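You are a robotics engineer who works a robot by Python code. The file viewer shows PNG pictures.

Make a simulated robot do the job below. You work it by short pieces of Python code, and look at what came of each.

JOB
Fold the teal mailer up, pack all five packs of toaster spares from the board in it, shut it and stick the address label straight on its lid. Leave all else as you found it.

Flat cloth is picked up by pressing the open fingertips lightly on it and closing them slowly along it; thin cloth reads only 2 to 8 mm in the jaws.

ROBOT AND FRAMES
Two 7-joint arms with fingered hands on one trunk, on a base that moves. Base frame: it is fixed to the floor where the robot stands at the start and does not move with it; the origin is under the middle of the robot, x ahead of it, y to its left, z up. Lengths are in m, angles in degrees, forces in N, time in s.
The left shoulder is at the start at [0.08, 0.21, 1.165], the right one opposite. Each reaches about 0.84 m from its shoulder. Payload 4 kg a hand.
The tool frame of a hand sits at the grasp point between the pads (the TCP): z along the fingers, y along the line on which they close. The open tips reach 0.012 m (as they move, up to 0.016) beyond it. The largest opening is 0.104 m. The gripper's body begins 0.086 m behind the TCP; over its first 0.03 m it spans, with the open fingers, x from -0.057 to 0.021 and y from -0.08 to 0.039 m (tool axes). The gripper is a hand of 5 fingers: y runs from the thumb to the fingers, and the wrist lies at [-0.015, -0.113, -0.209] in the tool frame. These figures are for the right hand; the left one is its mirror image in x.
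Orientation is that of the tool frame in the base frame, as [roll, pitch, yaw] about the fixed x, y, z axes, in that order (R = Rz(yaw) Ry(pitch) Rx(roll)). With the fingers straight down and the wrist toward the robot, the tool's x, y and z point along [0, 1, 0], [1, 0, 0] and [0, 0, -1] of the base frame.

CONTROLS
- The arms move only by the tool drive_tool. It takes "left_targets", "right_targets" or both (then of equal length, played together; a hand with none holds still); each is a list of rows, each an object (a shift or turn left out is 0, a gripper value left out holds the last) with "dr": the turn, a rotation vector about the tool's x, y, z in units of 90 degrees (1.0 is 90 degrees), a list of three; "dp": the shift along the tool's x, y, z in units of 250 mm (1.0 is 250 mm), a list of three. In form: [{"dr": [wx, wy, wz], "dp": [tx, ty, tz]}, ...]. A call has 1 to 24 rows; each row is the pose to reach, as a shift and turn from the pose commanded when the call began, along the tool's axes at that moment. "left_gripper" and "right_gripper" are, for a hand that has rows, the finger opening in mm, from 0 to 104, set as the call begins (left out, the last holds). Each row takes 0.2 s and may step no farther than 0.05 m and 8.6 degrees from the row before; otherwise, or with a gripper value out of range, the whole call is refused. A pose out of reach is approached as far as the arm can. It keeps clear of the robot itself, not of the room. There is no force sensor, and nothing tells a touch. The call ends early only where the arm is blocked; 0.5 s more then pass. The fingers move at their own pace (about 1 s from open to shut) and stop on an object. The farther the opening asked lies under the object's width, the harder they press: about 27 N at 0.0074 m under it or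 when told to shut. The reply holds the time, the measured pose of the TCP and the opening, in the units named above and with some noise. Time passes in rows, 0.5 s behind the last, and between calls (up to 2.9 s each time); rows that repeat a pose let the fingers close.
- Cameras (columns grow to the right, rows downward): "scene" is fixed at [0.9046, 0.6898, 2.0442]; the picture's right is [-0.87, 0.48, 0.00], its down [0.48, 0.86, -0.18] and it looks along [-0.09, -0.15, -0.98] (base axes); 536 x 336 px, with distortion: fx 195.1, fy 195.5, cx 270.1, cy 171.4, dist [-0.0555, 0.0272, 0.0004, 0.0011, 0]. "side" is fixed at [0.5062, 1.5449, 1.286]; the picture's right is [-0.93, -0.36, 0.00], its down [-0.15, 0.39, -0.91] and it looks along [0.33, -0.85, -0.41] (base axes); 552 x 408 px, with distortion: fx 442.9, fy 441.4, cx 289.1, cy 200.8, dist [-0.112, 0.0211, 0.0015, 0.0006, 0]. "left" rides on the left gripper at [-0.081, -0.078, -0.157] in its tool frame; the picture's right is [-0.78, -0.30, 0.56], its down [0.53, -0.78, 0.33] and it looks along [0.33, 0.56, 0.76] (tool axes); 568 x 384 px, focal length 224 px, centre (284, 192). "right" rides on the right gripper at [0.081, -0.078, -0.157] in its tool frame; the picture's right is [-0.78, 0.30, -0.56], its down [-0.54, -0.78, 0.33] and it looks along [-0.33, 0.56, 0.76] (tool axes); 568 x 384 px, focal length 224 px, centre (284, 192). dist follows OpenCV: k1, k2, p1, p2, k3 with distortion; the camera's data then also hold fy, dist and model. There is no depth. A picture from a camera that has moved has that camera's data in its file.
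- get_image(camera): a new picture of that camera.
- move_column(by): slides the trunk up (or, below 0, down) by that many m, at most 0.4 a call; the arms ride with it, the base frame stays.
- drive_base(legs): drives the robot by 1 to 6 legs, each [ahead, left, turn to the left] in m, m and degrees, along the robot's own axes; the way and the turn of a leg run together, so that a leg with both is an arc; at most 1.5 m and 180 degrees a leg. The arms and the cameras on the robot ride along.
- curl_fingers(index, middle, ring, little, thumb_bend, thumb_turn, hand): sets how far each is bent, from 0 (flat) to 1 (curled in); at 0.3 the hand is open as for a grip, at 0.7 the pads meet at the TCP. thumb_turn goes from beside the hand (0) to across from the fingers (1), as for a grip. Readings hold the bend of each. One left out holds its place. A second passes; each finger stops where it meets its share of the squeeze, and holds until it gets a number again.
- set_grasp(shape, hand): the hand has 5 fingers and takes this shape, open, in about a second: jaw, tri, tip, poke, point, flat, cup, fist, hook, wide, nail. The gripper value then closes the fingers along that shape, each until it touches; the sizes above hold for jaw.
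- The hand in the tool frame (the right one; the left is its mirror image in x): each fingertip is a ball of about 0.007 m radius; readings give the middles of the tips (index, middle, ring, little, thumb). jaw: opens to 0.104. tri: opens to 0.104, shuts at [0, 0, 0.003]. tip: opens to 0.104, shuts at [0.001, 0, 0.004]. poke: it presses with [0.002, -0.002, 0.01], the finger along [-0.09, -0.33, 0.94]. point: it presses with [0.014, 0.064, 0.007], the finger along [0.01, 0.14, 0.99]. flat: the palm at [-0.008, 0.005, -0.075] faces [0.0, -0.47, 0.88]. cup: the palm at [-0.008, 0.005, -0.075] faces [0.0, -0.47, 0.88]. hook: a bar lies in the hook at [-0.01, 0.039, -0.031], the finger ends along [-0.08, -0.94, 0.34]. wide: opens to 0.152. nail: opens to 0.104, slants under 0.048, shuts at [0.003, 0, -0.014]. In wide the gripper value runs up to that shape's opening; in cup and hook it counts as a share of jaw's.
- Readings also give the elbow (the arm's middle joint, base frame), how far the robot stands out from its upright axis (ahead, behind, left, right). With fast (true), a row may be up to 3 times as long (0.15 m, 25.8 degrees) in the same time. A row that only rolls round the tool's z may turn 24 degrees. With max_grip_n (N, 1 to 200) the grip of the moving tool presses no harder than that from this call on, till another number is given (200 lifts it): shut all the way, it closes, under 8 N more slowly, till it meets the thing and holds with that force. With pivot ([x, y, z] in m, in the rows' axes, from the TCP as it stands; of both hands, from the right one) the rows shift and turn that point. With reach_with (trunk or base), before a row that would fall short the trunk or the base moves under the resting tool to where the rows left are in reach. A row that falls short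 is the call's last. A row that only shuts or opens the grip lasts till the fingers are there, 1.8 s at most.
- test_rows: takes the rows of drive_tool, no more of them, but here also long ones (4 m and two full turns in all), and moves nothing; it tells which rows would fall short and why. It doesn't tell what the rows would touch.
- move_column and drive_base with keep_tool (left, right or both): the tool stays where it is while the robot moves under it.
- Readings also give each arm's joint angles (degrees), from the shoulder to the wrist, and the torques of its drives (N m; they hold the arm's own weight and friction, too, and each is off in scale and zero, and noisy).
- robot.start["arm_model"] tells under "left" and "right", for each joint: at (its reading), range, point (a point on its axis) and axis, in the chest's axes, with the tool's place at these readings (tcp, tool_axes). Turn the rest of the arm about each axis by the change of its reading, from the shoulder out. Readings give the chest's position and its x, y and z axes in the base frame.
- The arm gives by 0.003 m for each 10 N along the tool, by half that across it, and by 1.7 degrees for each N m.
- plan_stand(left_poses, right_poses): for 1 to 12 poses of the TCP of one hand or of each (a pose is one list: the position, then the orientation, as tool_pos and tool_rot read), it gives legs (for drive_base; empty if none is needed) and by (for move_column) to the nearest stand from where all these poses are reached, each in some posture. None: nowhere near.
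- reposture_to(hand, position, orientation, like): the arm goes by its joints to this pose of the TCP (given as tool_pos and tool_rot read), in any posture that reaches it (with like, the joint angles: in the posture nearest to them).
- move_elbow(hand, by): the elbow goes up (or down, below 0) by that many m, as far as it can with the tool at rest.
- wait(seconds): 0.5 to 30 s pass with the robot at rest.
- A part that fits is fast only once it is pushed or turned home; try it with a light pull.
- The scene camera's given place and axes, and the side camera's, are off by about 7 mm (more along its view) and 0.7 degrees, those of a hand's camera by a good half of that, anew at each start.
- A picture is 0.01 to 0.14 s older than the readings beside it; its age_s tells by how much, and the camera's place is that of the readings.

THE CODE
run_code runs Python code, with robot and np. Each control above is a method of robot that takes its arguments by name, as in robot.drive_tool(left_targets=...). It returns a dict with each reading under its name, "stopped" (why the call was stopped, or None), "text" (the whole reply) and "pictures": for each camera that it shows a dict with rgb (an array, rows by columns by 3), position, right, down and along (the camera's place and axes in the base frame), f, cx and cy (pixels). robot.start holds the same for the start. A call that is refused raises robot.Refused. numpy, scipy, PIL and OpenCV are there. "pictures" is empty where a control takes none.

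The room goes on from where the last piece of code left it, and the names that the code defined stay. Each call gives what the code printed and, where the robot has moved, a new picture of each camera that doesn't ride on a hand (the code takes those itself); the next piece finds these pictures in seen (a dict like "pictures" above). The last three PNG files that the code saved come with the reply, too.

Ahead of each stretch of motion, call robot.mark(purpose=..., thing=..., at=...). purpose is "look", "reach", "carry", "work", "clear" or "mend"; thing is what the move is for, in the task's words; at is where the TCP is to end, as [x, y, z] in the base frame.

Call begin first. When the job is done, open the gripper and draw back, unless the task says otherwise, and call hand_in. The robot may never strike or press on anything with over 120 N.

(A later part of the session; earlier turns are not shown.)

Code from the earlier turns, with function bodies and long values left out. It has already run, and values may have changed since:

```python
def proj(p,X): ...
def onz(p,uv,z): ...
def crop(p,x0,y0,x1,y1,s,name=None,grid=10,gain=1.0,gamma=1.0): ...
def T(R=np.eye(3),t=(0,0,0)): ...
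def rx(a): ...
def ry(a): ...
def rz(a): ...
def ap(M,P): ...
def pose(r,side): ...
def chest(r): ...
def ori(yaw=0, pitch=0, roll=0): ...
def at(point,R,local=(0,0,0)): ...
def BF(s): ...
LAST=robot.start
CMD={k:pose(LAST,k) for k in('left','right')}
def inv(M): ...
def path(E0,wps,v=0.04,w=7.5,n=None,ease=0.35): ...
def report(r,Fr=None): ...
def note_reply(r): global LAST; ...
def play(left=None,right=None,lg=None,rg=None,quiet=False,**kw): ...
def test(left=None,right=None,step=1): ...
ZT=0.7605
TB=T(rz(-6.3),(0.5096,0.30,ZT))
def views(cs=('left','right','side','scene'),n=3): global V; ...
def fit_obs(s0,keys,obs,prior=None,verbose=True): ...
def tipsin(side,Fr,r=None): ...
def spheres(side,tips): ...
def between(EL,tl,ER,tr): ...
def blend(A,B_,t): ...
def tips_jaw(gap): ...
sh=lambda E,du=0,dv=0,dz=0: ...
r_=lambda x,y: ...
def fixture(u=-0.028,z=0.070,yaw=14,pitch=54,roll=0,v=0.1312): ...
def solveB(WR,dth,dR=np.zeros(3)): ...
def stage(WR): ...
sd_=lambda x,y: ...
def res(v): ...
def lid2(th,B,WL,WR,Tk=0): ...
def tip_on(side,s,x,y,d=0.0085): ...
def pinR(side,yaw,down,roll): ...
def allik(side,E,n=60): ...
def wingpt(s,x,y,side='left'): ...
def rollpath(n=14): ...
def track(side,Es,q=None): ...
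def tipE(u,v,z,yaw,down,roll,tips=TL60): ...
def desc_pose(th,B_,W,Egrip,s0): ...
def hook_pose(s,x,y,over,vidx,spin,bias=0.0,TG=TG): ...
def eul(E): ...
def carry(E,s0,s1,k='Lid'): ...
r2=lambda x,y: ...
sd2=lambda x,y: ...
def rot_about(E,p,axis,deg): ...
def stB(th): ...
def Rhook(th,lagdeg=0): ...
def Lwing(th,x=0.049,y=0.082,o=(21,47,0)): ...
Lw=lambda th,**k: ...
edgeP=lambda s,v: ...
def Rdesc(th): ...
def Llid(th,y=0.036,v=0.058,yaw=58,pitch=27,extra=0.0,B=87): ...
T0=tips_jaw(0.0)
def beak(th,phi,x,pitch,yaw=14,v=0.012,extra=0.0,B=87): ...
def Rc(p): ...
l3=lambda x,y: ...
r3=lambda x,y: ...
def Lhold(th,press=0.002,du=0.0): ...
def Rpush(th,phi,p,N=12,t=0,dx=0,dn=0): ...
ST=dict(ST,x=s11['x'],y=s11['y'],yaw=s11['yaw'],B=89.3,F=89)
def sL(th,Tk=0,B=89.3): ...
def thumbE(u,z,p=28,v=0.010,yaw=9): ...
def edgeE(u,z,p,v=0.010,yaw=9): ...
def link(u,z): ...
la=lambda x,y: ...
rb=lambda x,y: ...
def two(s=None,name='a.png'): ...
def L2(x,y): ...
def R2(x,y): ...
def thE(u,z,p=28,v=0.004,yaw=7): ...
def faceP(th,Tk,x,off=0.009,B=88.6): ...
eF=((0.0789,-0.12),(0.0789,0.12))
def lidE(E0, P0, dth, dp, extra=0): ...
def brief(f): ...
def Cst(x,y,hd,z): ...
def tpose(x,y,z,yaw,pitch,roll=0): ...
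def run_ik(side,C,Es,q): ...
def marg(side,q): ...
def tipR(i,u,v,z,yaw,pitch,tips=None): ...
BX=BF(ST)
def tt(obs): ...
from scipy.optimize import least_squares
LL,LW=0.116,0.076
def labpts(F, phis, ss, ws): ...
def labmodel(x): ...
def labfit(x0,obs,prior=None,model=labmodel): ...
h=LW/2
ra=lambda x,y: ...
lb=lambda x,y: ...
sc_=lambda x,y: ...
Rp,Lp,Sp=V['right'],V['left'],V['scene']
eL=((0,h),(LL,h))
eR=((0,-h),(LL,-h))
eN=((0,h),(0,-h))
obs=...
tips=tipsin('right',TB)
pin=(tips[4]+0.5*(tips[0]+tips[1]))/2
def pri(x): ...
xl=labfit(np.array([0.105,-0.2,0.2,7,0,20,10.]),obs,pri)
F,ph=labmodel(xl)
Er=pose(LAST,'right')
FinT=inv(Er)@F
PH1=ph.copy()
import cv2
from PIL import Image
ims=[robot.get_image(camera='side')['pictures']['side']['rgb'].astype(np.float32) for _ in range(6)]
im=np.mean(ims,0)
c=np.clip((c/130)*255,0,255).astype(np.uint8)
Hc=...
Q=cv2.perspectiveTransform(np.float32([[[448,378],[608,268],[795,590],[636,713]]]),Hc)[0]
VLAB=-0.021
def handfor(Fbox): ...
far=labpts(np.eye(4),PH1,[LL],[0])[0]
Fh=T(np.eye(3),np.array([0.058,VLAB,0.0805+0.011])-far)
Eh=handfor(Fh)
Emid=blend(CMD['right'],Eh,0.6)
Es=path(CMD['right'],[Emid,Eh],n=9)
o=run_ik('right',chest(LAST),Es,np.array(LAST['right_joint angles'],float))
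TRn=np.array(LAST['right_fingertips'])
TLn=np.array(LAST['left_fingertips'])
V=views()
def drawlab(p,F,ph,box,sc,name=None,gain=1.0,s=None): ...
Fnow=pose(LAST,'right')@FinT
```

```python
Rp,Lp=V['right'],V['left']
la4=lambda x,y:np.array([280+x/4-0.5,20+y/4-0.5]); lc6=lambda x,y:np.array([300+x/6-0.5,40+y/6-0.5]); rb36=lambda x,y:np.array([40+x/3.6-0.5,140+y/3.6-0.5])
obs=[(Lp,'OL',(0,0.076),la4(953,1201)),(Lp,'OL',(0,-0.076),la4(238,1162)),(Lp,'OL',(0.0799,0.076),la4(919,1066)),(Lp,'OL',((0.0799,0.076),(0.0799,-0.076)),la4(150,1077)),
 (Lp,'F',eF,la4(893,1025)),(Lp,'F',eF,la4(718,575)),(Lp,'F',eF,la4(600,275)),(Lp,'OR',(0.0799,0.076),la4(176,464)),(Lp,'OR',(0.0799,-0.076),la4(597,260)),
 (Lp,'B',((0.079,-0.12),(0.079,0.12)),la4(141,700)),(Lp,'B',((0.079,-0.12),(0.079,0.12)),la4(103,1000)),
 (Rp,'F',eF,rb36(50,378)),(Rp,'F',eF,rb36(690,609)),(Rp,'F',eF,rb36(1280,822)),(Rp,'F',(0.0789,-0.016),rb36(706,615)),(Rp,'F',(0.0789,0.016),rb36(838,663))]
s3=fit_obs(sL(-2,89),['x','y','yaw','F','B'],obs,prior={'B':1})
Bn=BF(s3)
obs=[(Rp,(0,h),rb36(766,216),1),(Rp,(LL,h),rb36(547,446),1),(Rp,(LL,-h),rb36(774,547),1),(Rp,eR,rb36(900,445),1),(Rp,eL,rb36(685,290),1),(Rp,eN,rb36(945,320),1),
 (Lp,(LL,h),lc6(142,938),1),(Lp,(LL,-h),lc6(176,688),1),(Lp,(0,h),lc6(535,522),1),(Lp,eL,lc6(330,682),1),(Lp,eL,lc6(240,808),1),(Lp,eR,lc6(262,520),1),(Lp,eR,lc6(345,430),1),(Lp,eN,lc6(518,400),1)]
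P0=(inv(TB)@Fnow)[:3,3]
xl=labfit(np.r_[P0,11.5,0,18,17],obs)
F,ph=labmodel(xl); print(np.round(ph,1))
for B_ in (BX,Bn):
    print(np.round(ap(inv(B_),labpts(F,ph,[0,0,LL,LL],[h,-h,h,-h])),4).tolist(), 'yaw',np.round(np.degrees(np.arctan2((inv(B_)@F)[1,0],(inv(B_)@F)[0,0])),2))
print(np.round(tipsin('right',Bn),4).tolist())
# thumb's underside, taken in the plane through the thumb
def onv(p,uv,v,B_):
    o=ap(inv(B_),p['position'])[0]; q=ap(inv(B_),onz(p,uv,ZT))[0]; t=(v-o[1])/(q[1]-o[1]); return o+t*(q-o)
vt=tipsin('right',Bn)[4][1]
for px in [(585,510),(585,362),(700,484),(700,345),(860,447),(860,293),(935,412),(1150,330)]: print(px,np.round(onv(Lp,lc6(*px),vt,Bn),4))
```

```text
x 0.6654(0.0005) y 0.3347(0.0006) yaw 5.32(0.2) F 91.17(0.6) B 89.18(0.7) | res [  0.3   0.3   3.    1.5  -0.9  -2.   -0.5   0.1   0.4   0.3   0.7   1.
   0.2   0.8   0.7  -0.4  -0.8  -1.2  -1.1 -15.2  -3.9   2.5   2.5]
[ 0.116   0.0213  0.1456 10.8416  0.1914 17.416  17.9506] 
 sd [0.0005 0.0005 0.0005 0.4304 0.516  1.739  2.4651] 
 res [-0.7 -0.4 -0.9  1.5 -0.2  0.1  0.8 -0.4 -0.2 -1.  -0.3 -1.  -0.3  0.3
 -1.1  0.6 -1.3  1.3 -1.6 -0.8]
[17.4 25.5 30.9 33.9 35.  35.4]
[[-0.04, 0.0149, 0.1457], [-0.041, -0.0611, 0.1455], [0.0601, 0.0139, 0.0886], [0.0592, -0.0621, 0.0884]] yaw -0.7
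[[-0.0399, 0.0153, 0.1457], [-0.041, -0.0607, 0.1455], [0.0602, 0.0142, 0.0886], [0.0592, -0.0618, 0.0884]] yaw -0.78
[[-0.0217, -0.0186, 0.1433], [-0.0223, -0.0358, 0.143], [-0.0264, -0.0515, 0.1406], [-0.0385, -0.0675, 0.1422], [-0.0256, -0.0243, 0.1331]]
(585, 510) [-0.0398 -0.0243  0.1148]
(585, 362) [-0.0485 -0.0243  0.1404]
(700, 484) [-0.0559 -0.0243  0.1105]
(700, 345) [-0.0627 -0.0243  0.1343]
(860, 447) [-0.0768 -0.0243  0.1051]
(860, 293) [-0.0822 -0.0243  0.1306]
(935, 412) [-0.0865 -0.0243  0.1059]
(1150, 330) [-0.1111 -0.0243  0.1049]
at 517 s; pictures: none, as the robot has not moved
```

```python
ST.update(x=s3['x'],y=s3['y'],yaw=s3['yaw']); BX=BF(ST); RB=BX[:3,:3].copy()
E0=CMD['right']; P0=(inv(BX)@E0)[:3,3]; print(P0)
def Rlay(u,z,dp,v=None):
    a=np.radians(dp); Ry=np.array([[np.cos(a),0,np.sin(a)],[0,1,0],[-np.sin(a),0,np.cos(a)]])
    E=np.eye(4); E[:3,:3]=RB@rz(0.7)@Ry@RB.T@E0[:3,:3]; E[:3,3]=ap(BX,np.array([u,P0[1]+0.0015 if v is None else v,z]))[0]
    return E
WR_=[Rlay(-0.0288,0.1335,0),Rlay(-0.0295,0.1285,0.5),Rlay(-0.0315,0.123,2.5),Rlay(-0.0338,0.117,5),Rlay(-0.0358,0.1115,7),Rlay(-0.0368,0.108,8)]
TL0=np.array(T0)*[-1,1,1]
def Lbeak(u,v,z,yaw=-60,pitch=14): return BX@at(np.array([u,v,z]),ori(yaw,pitch),TL0[4])
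print(np.round(TL0,4)); print(np.round(ap(inv(BX)@Lbeak(0.046,-0.02,0.088),TL0),4))
Lpre=Lbeak(0.046,-0.012,0.112)
EsL=path(CMD['left'],[Lbeak(0.05,0.035,0.138,-63,16),Lpre],n=7)
EsR=WR_+[WR_[-1]]
Ltest=EsL+[Lbeak(0.046,-0.02,0.085),Lbeak(0,-0.02,0.083),Lbeak(-0.05,-0.02,0.081)]
o=run_ik('left',chest(LAST),Ltest,np.array(LAST['left_joint angles'],float)); print([np.round(t[0]).astype(int).tolist() for t in o[::3]],max(t[1] for t in o))
print(between(Ltest[-3],np.array(T0),EsR[-1],TRn))
Rback=BX@T(ori(0,68),(-0.094,-0.045,0.062))
print(between(Ltest[-1],np.array(T0),Rback,np.array(tips_jaw(0.012))))
o=run_ik('right',chest(LAST),EsR+[Rlay(-0.095,0.11,10),Rback],np.array(LAST['right_joint angles'],float)); print([np.round(t[0]).astype(int).tolist() for t in o[-3:]],max(t[1] for t in o),np.round(o[-1][2],2).tolist())
C_,Rr_,N_=spheres('right',np.array(tips_jaw(0.012)))
for E in (EsR[-1],Rback):
    W_=ap(inv(TB)@E,C_); dd=np.where(W_[:,0]>0,W_[:,2],np.hypot(W_[:,0],np.maximum(W_[:,2],0)))-Rr_; i=np.argmin(dd); print('table',N_[i],round(dd[i],3))
print(test(left=EsL,right=EsR))
```

```text
[-0.0271 -0.0226  0.1384]
[[-0.006  0.007  0.004]
 [ 0.011  0.007  0.004]
 [ 0.027  0.008  0.   ]
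 [ 0.042  0.01  -0.012]
 [-0.    -0.008  0.003]]
[[ 0.0482 -0.0358  0.0907]
 [ 0.0629 -0.0273  0.0907]
 [ 0.0768 -0.0193  0.0948]
 [ 0.0893 -0.011   0.1069]
 [ 0.046  -0.02    0.088 ]]
[[-5, 26, 14, 86, 42, -82, -58], [-12, 27, 10, 85, 33, -74, -46], [-18, 28, 8, 80, 27, -66, -39], [-26, 11, 6, 95, 22, -60, -29]] 4.125724047542729e-05
L thumb - R indexT 47 mm
L indexT - R indexT 24 mm
[[-39, -9, 5, 75, 27, 47, -24], [-40, -19, 1, 85, 34, 49, -30], [-42, -18, 7, 75, 28, 51, -22]] 0.00013422622269564135 [[-0.3, -0.15, 0.53], [-0.3, -0.15, 0.46], [-0.32, -0.16, 0.37], [-0.38, -0.22, 0.18], [-0.31, -0.17, 0.14], [-0.16, -0.07, 0.04], [-0.09, -0.06, 0.05]]
table flange 0.065
table thumbT 0.04
left every row is in reach
left fingertips at the last pose, as now bent (base frame): [[0.745, 0.272, 0.888], [0.758, 0.283, 0.887], [0.772, 0.292, 0.89], [0.781, 0.306, 0.909], [0.683, 0.37, 0.86]]
right every row is in reach
right fingertips at the last pose, as now bent (base frame): [[0.637, 0.316, 0.874], [0.638, 0.299, 0.874], [0.636, 0.283, 0.872], [0.626, 0.266, 0.874], [0.632, 0.31, 0.864]]
None
at 517 s; pictures: scene, side
```

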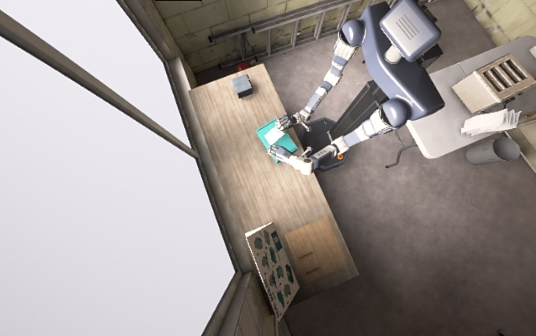

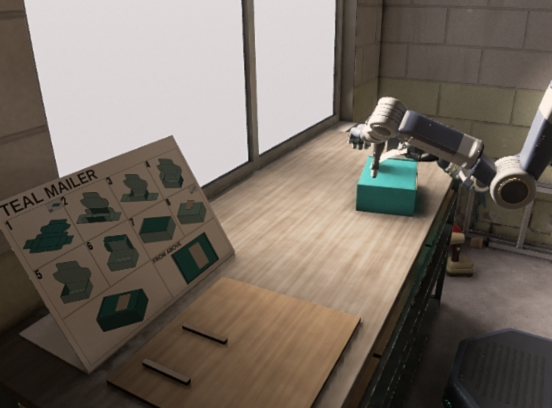

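```python
robot.mark(purpose='carry',thing='address label',at=[float(x) for x in EsR[-1][:3,3]])
r=play(left=EsL,right=EsR,lg=0)
V=views(); VL3=V
print(np.round(tipsin('right',BX),4).tolist()); print(np.round(tipsin('left',BX),4).tolist())
Fnow=pose(LAST,'right')@FinT
PH2=np.array([17.5,17,12,7,0,-6.])
drawlab(V['left'],Fnow,PH2,(220,120,568,384),4,'a.png')
drawlab(V['right'],Fnow,PH2,(120,140,360,320),5.5,'b.png')
crop(V['left'],250,170,470,350,6,'c.png',grid=10)
```

```text
reply: ["left joints allow a turn about the tool's z of: [110.0, -180.0]", "right joints allow a turn about the tool's z of: [170.0, -120.0]"]
left pos [ 0.0493 -0.017   0.1172] lag mm [-0.2  1.1  0.4] deg 0.3 gap 0.064 q [-18, 27, 8, 81, 27, -66, -38] tq [-0.55, 9.95, 0.86, 6.02, 0.69, 0.8, -0.21]
right pos [-0.0353 -0.022   0.109 ] lag mm [ 1.5 -0.9  1. ] deg 0.4 gap 0.0009 q [-39, -9, 5, 75, 27, 47, -24] tq [-0.42, 4.11, 0.4, 8.09, -0.5, 1.6, 0.21]
t 519.4 stopped None
[[-0.0297, -0.0159, 0.1136], [-0.0302, -0.0331, 0.1133], [-0.0345, -0.0489, 0.1114], [-0.0461, -0.065, 0.1145], [-0.035, -0.0217, 0.104]]
[[0.071, -0.0673, 0.1268], [0.0741, -0.0383, 0.1213], [0.0893, -0.033, 0.1261], [0.1011, -0.0216, 0.1374], [0.0332, 0.0099, 0.1067]]
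at 520 s; pictures: scene, side, a.png, b.png, c.png
```

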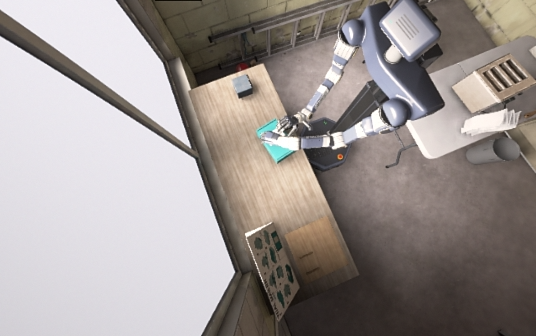

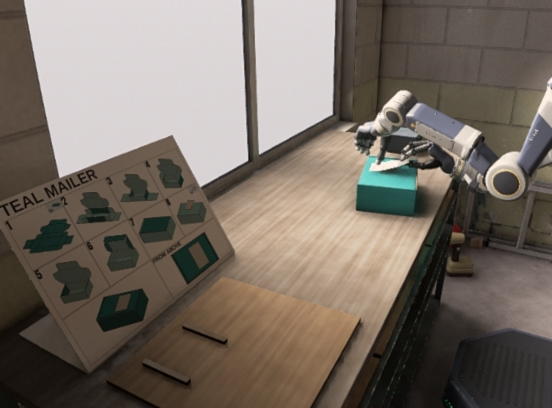

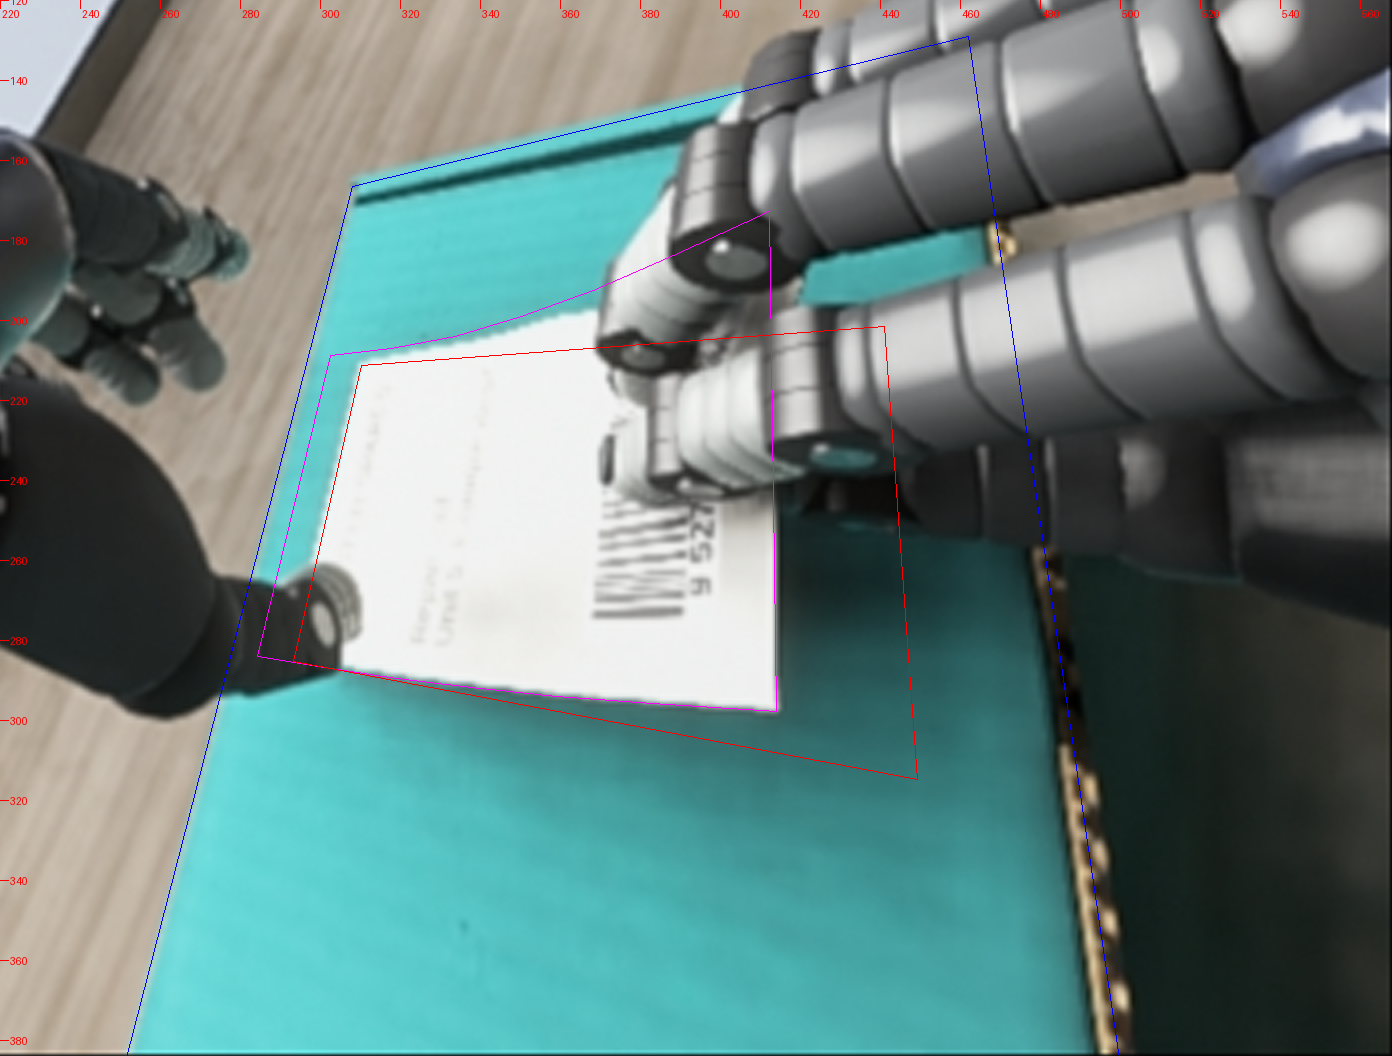

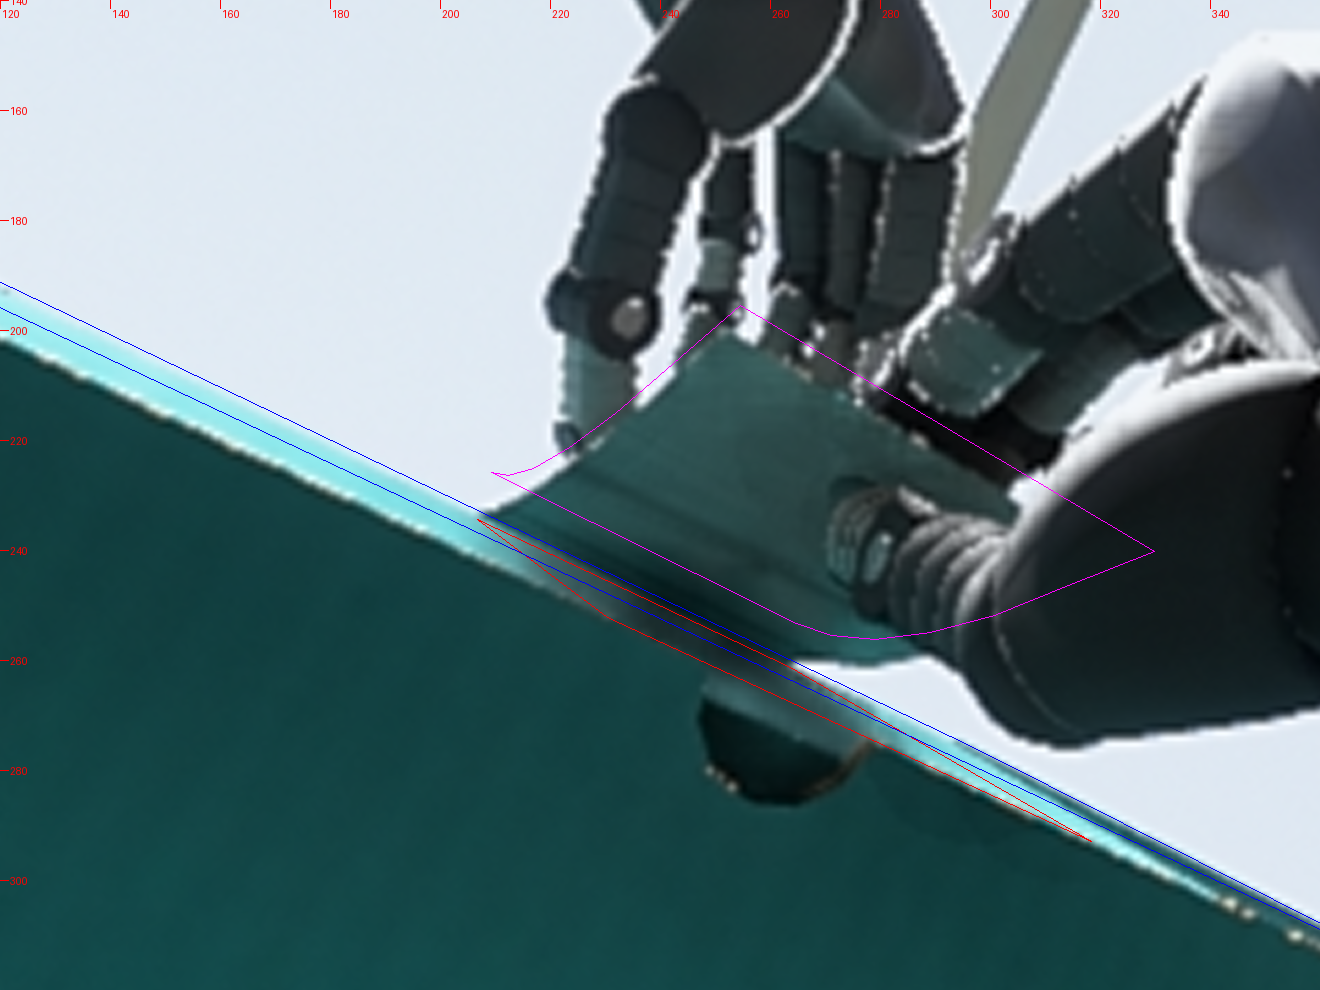

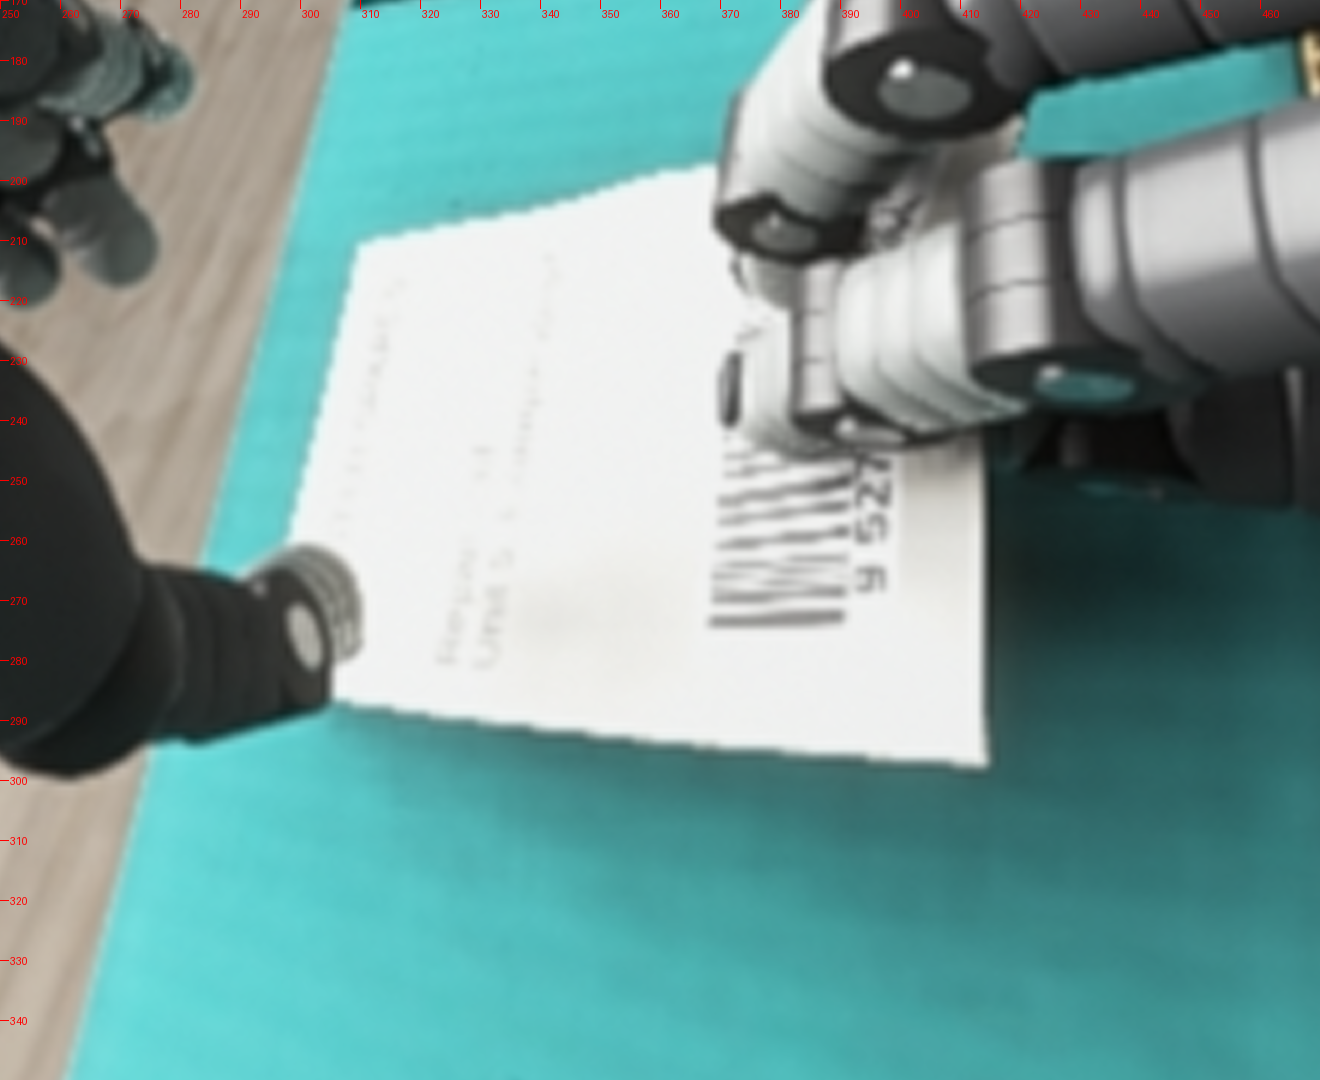

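```python
r=robot.wait(seconds=1.0); note_reply(r); report(r,BX)
print(np.round(tipsin('left',BX),4).tolist(),LAST['left_fingertips'],LAST['left_bend'])
V=views(('left',))
crop(V['left'],200,140,470,350,5,'c.png',grid=10)
```

```text
left pos [ 0.0494 -0.0169  0.1173] lag mm [-0.2  1.2  0.5] deg 0.3 gap 0.0211 q [-18, 27, 8, 81, 27, -66, -38] tq [-0.43, 10.63, 0.6, 5.76, 0.56, 0.73, -0.14]
right pos [-0.0352 -0.022   0.109 ] lag mm [ 1.6 -0.9  1. ] deg 0.4 gap 0.0009 q [-39, -9, 5, 75, 27, 47, -24] tq [-0.3, 4.2, 0.42, 8.06, -0.47, 1.59, 0.2]
t 523.0 stopped None
[[0.0686, -0.0611, 0.1233], [0.0606, -0.0148, 0.1137], [0.0793, -0.0123, 0.1191], [0.0899, -0.0027, 0.1303], [0.048, -0.0162, 0.1152]] [[-0.0054, 0.0479, 0.006], [0.0108, 0.0028, 0.0044], [0.0282, 0.0111, 0.0009], [0.0422, 0.011, -0.0107], [-0.0008, -0.0017, 0.0017]] [0.36, 0.71, 0.67, 0.68, 0.72, 1.0]
at 523 s; pictures: scene, side, c.png
```

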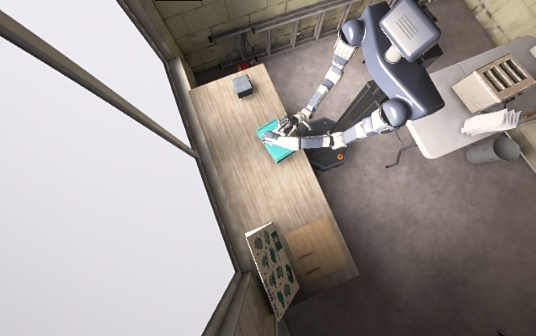

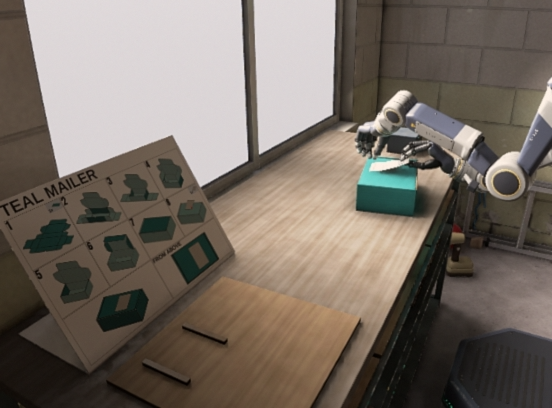

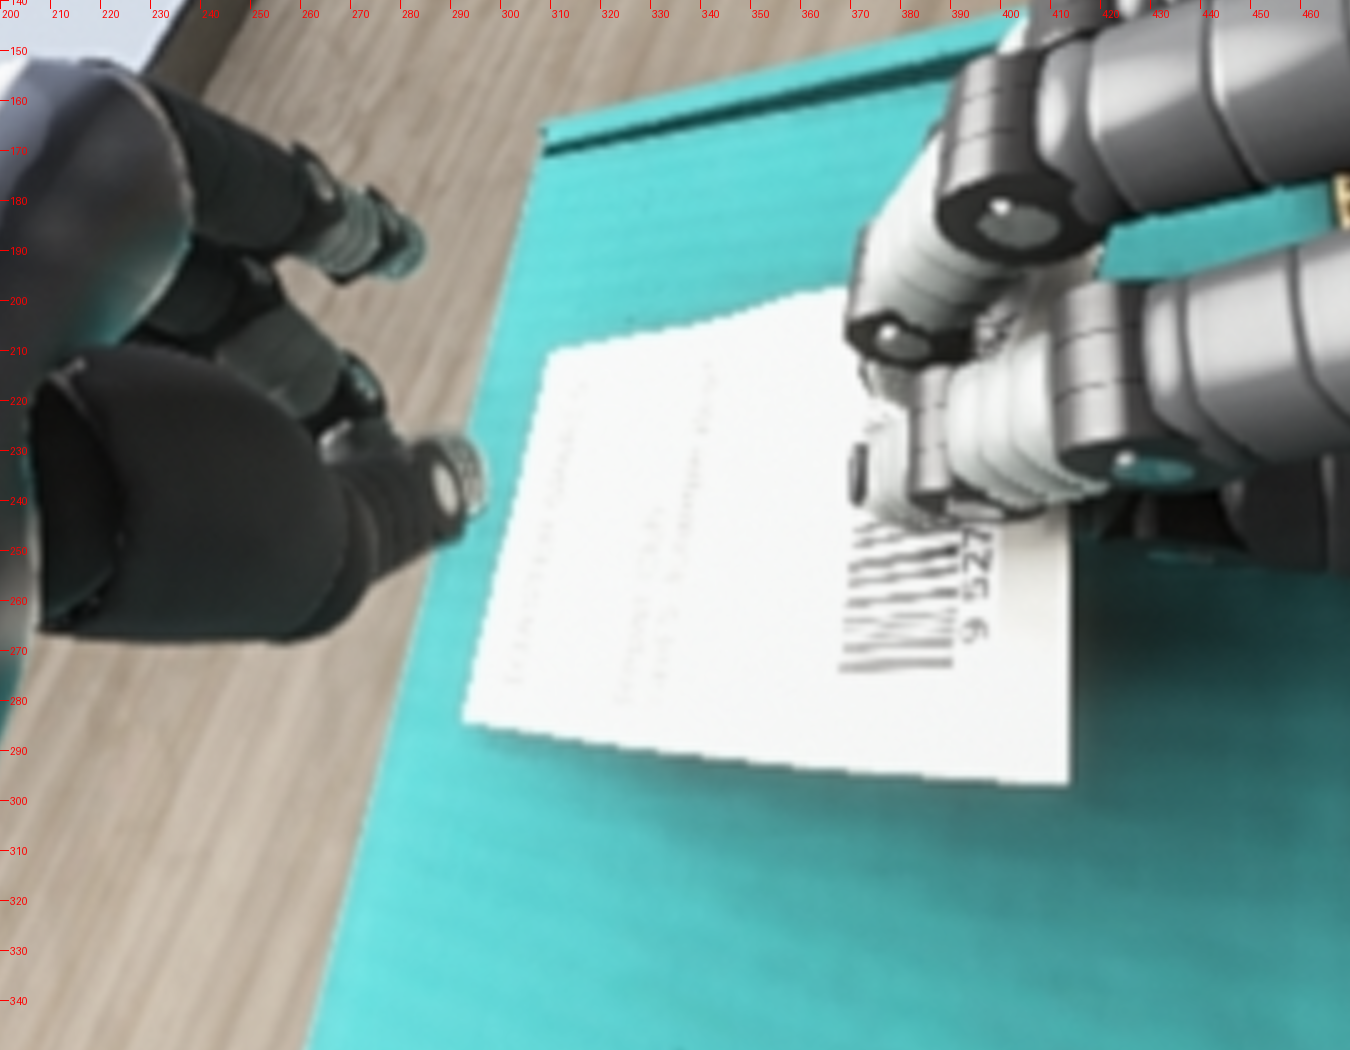

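```python
Lp=V['left']; lc5=lambda x,y:np.array([200+x/5-0.5,140+y/5-0.5])
def onb(p,uv,z): return np.round(ap(inv(BX),onz(p,uv,ZT+z))[0],4)
print('label far L,R',onb(Lp,lc5(461,721),0.081),onb(Lp,lc5(548,353),0.081))
print('hinge edge',onb(Lp,lc5(303,1045),0.0805),onb(Lp,lc5(435,565),0.0805),onb(Lp,lc5(536,175),0.0805),'corner',onb(Lp,lc5(541,125),0.0818))
TLn=np.array(LAST['left_fingertips'])
RL=CMD['left'][:3,:3]
def Lmid(u,v,z):
    E=np.eye(4); E[:3,:3]=RL; E[:3,3]=ap(BX,np.array([u,v,z]))[0]-RL@TLn[1]; return E
EsL=[Lmid(0.056,-0.019,0.105),Lmid(0.0525,-0.021,0.096),Lmid(0.0515,-0.021,0.090),Lmid(0.0515,-0.021,0.0865)]
robot.mark(purpose='work',thing='address label',at=[float(x) for x in EsL[-1][:3,3]])
r=play(left=EsL)
V=views()
print(np.round(tipsin('left',BX),4).tolist(),LAST['left_fingertips'],LAST['left_bend'])
drawlab(V['left'],pose(LAST,'right')@FinT,np.array([17.5,17,15,12,4,-8.]),(200,100,568,384),3.6,'a.png')
crop(V['right'],120,140,360,320,5.5,'b.png',grid=20,gain=1.4)
```

```text
label far L,R [0.0593 0.0164 0.081 ] [ 0.0587 -0.0597  0.081 ]
hinge edge [0.0775 0.0723 0.0805] [ 0.0755 -0.0123  0.0805] [ 0.0751 -0.1102  0.0805] corner [ 0.0765 -0.125   0.0818]
reply: ["left joints allow a turn about the tool's z of: [110.0, -180.0]"]
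left pos [ 0.0406 -0.0215  0.0919] lag mm [0.3 1.6 1.8] deg 0.4 gap 0.0153 q [-18, 24, 7, 79, 28, -62, -39] tq [-0.37, 8.78, 0.62, 4.42, 0.24, 0.45, -0.19]
right pos [-0.0353 -0.0219  0.1091] lag mm [ 1.5 -0.8  1.1] deg 0.3 gap 0.0009 q [-39, -9, 5, 75, 27, 47, -23] tq [-0.34, 4.66, 0.5, 7.99, -0.53, 1.72, 0.23]
t 524.4 stopped None
[[0.058, -0.0635, 0.0987], [0.0513, -0.0193, 0.0886], [0.0709, -0.0178, 0.0949], [0.083, -0.0107, 0.1074], [0.0384, -0.0228, 0.0903]] [[-0.006, 0.0453, 0.0046], [0.0104, 0.0026, 0.004], [0.0281, 0.0124, 0.0], [0.042, 0.0154, -0.0122], [-0.0025, -0.0004, 0.0016]] [0.41, 0.71, 0.66, 0.66, 0.73, 1.0]
at 524 s; pictures: scene, side, a.png, b.png
```

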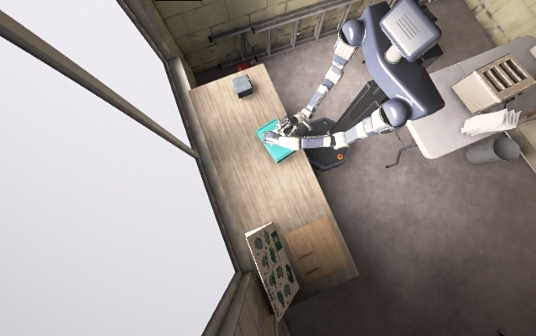

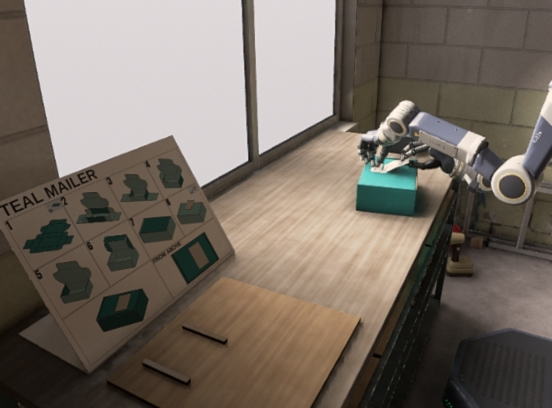

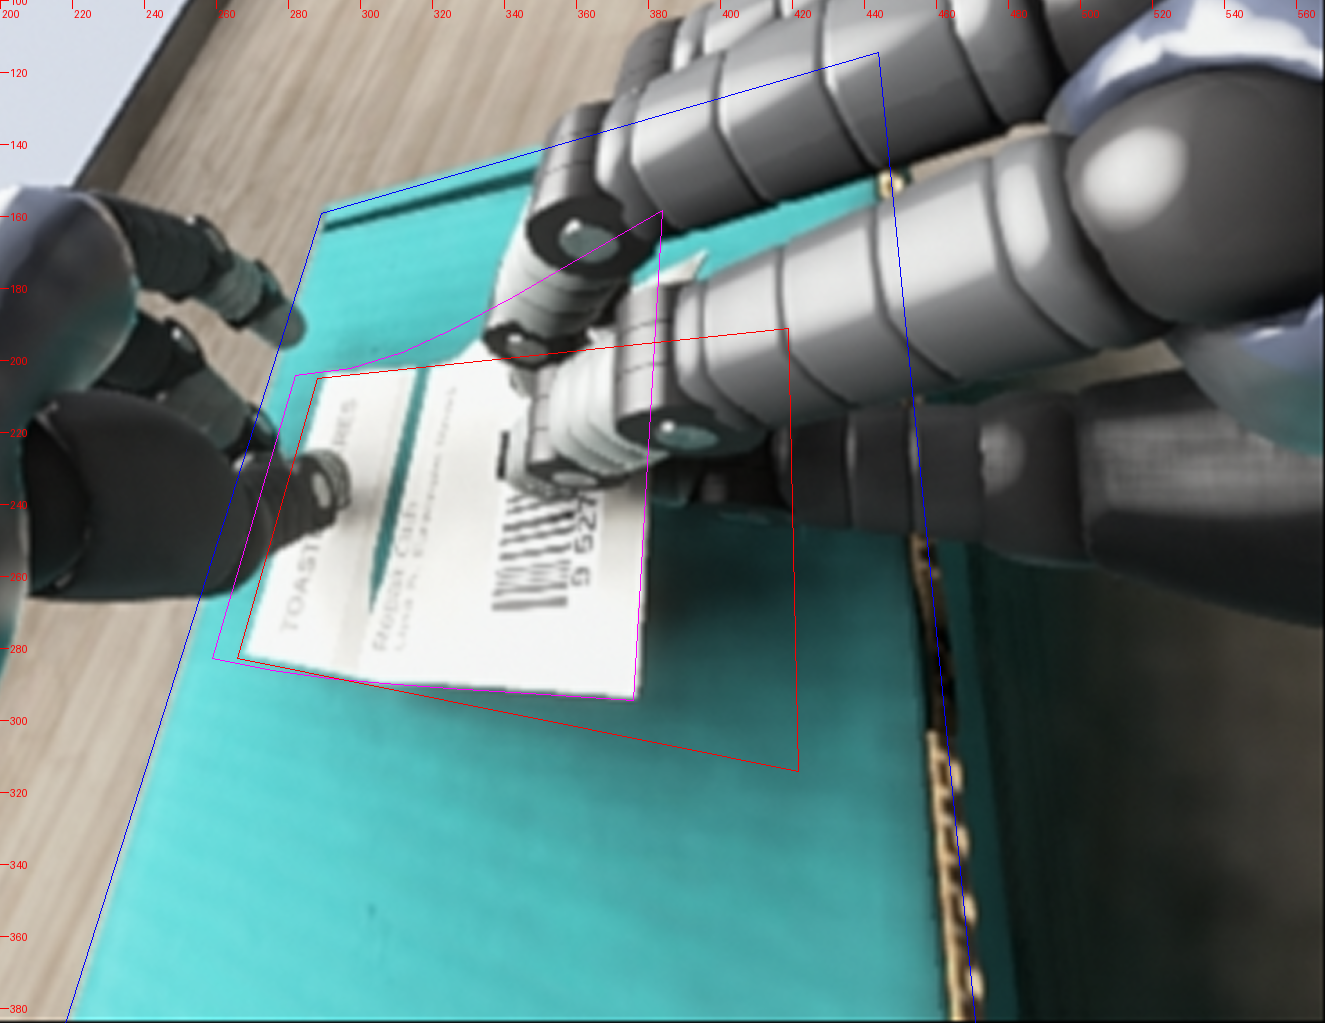

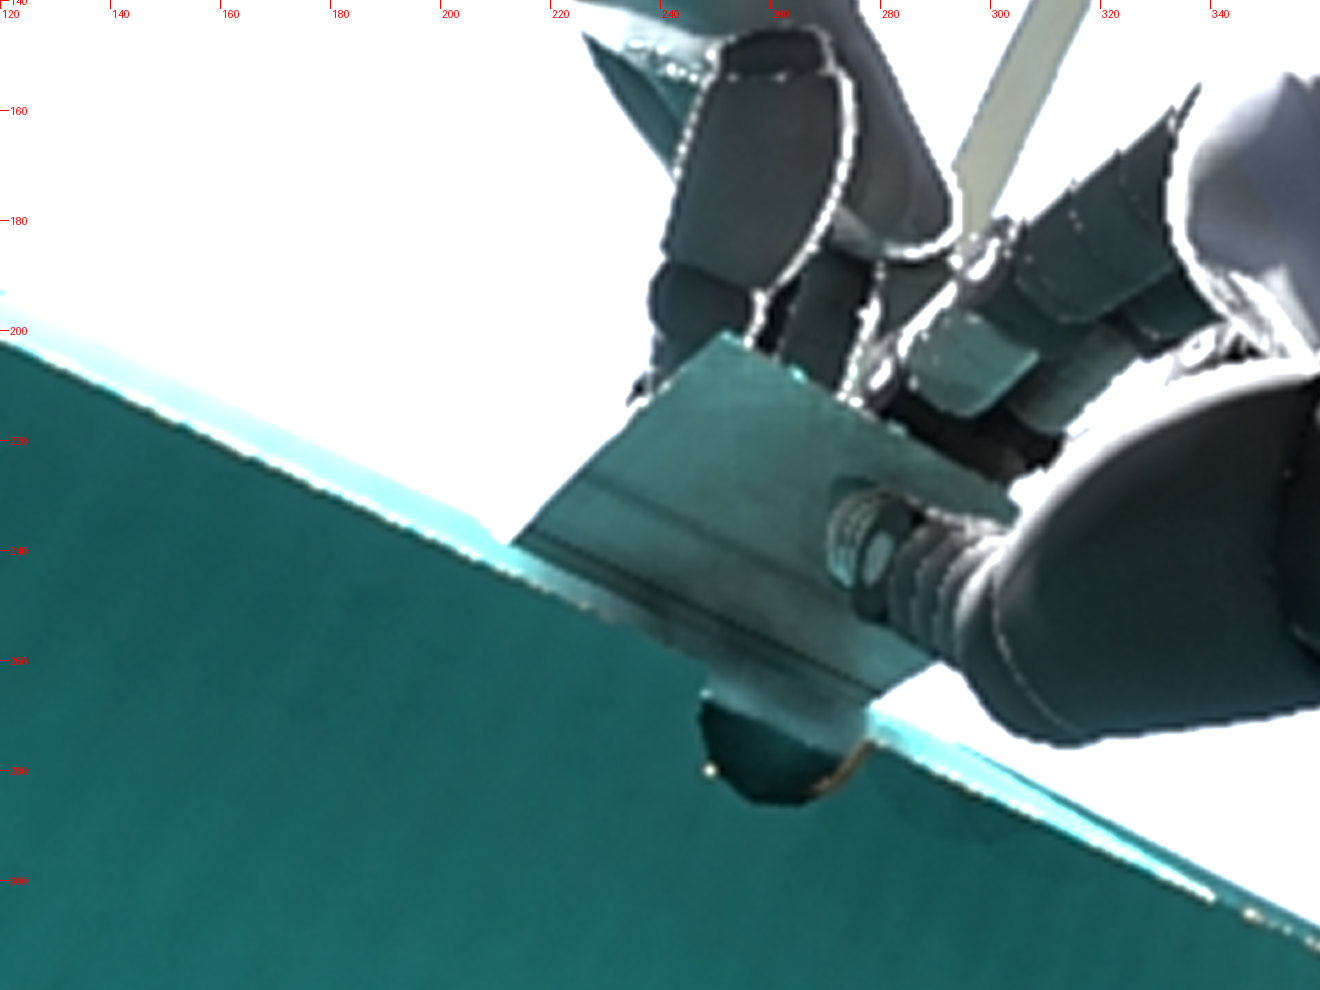

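```python
E0r=CMD['right']
Es=[E0r]+path(E0r,[sh(E0r,-0.03,0,0.002),sh(E0r,-0.06,0,0.008),sh(E0r,-0.085,-0.005,0.018)],n=6)
robot.mark(purpose='clear',thing='address label',at=[float(x) for x in Es[-1][:3,3]])
r=play(right=Es,rg=14)
V=views()
print(np.round(tipsin('left',BX),4).tolist(),LAST['left_bend'])
Ft=BX@T(np.eye(3),(-LL/2,VLAB,0.079))
drawlab(V['left'],Ft,np.zeros(6)-1,(200,100,568,384),3.6,'a.png')
crop(V['right'],120,140,360,320,5.5,'b.png',grid=20,gain=1.0)
crop(V['left'],240,170,450,340,6,'c.png',grid=10)
```

```text
reply: ["right joints allow a turn about the tool's z of: [170.0, -110.0]"]
left pos [ 0.04   -0.0224  0.0913] lag mm [-0.3  0.7  1.2] deg 0.2 gap 0.0 q [-18, 24, 7, 79, 28, -62, -39] tq [-0.61, 9.22, 0.59, 4.83, 0.27, 0.34, -0.14]
right pos [-0.1211 -0.0282  0.1261] lag mm [ 0.7 -2.2  0.1] deg 0.2 gap 0.0147 q [-40, -24, 0, 89, 34, 52, -30] tq [-0.53, 1.29, 0.63, 7.61, -0.66, 1.67, 0.21]
t 527.2 stopped None
[[0.0415, -0.0344, 0.0889], [0.0495, -0.0174, 0.0889], [0.0663, -0.0123, 0.0907], [0.0786, -0.0044, 0.1039], [0.0406, -0.0258, 0.0918]] [0.66, 0.72, 0.71, 0.71, 0.7, 1.0]
at 527 s; pictures: scene, side, a.png, b.png, c.png
```

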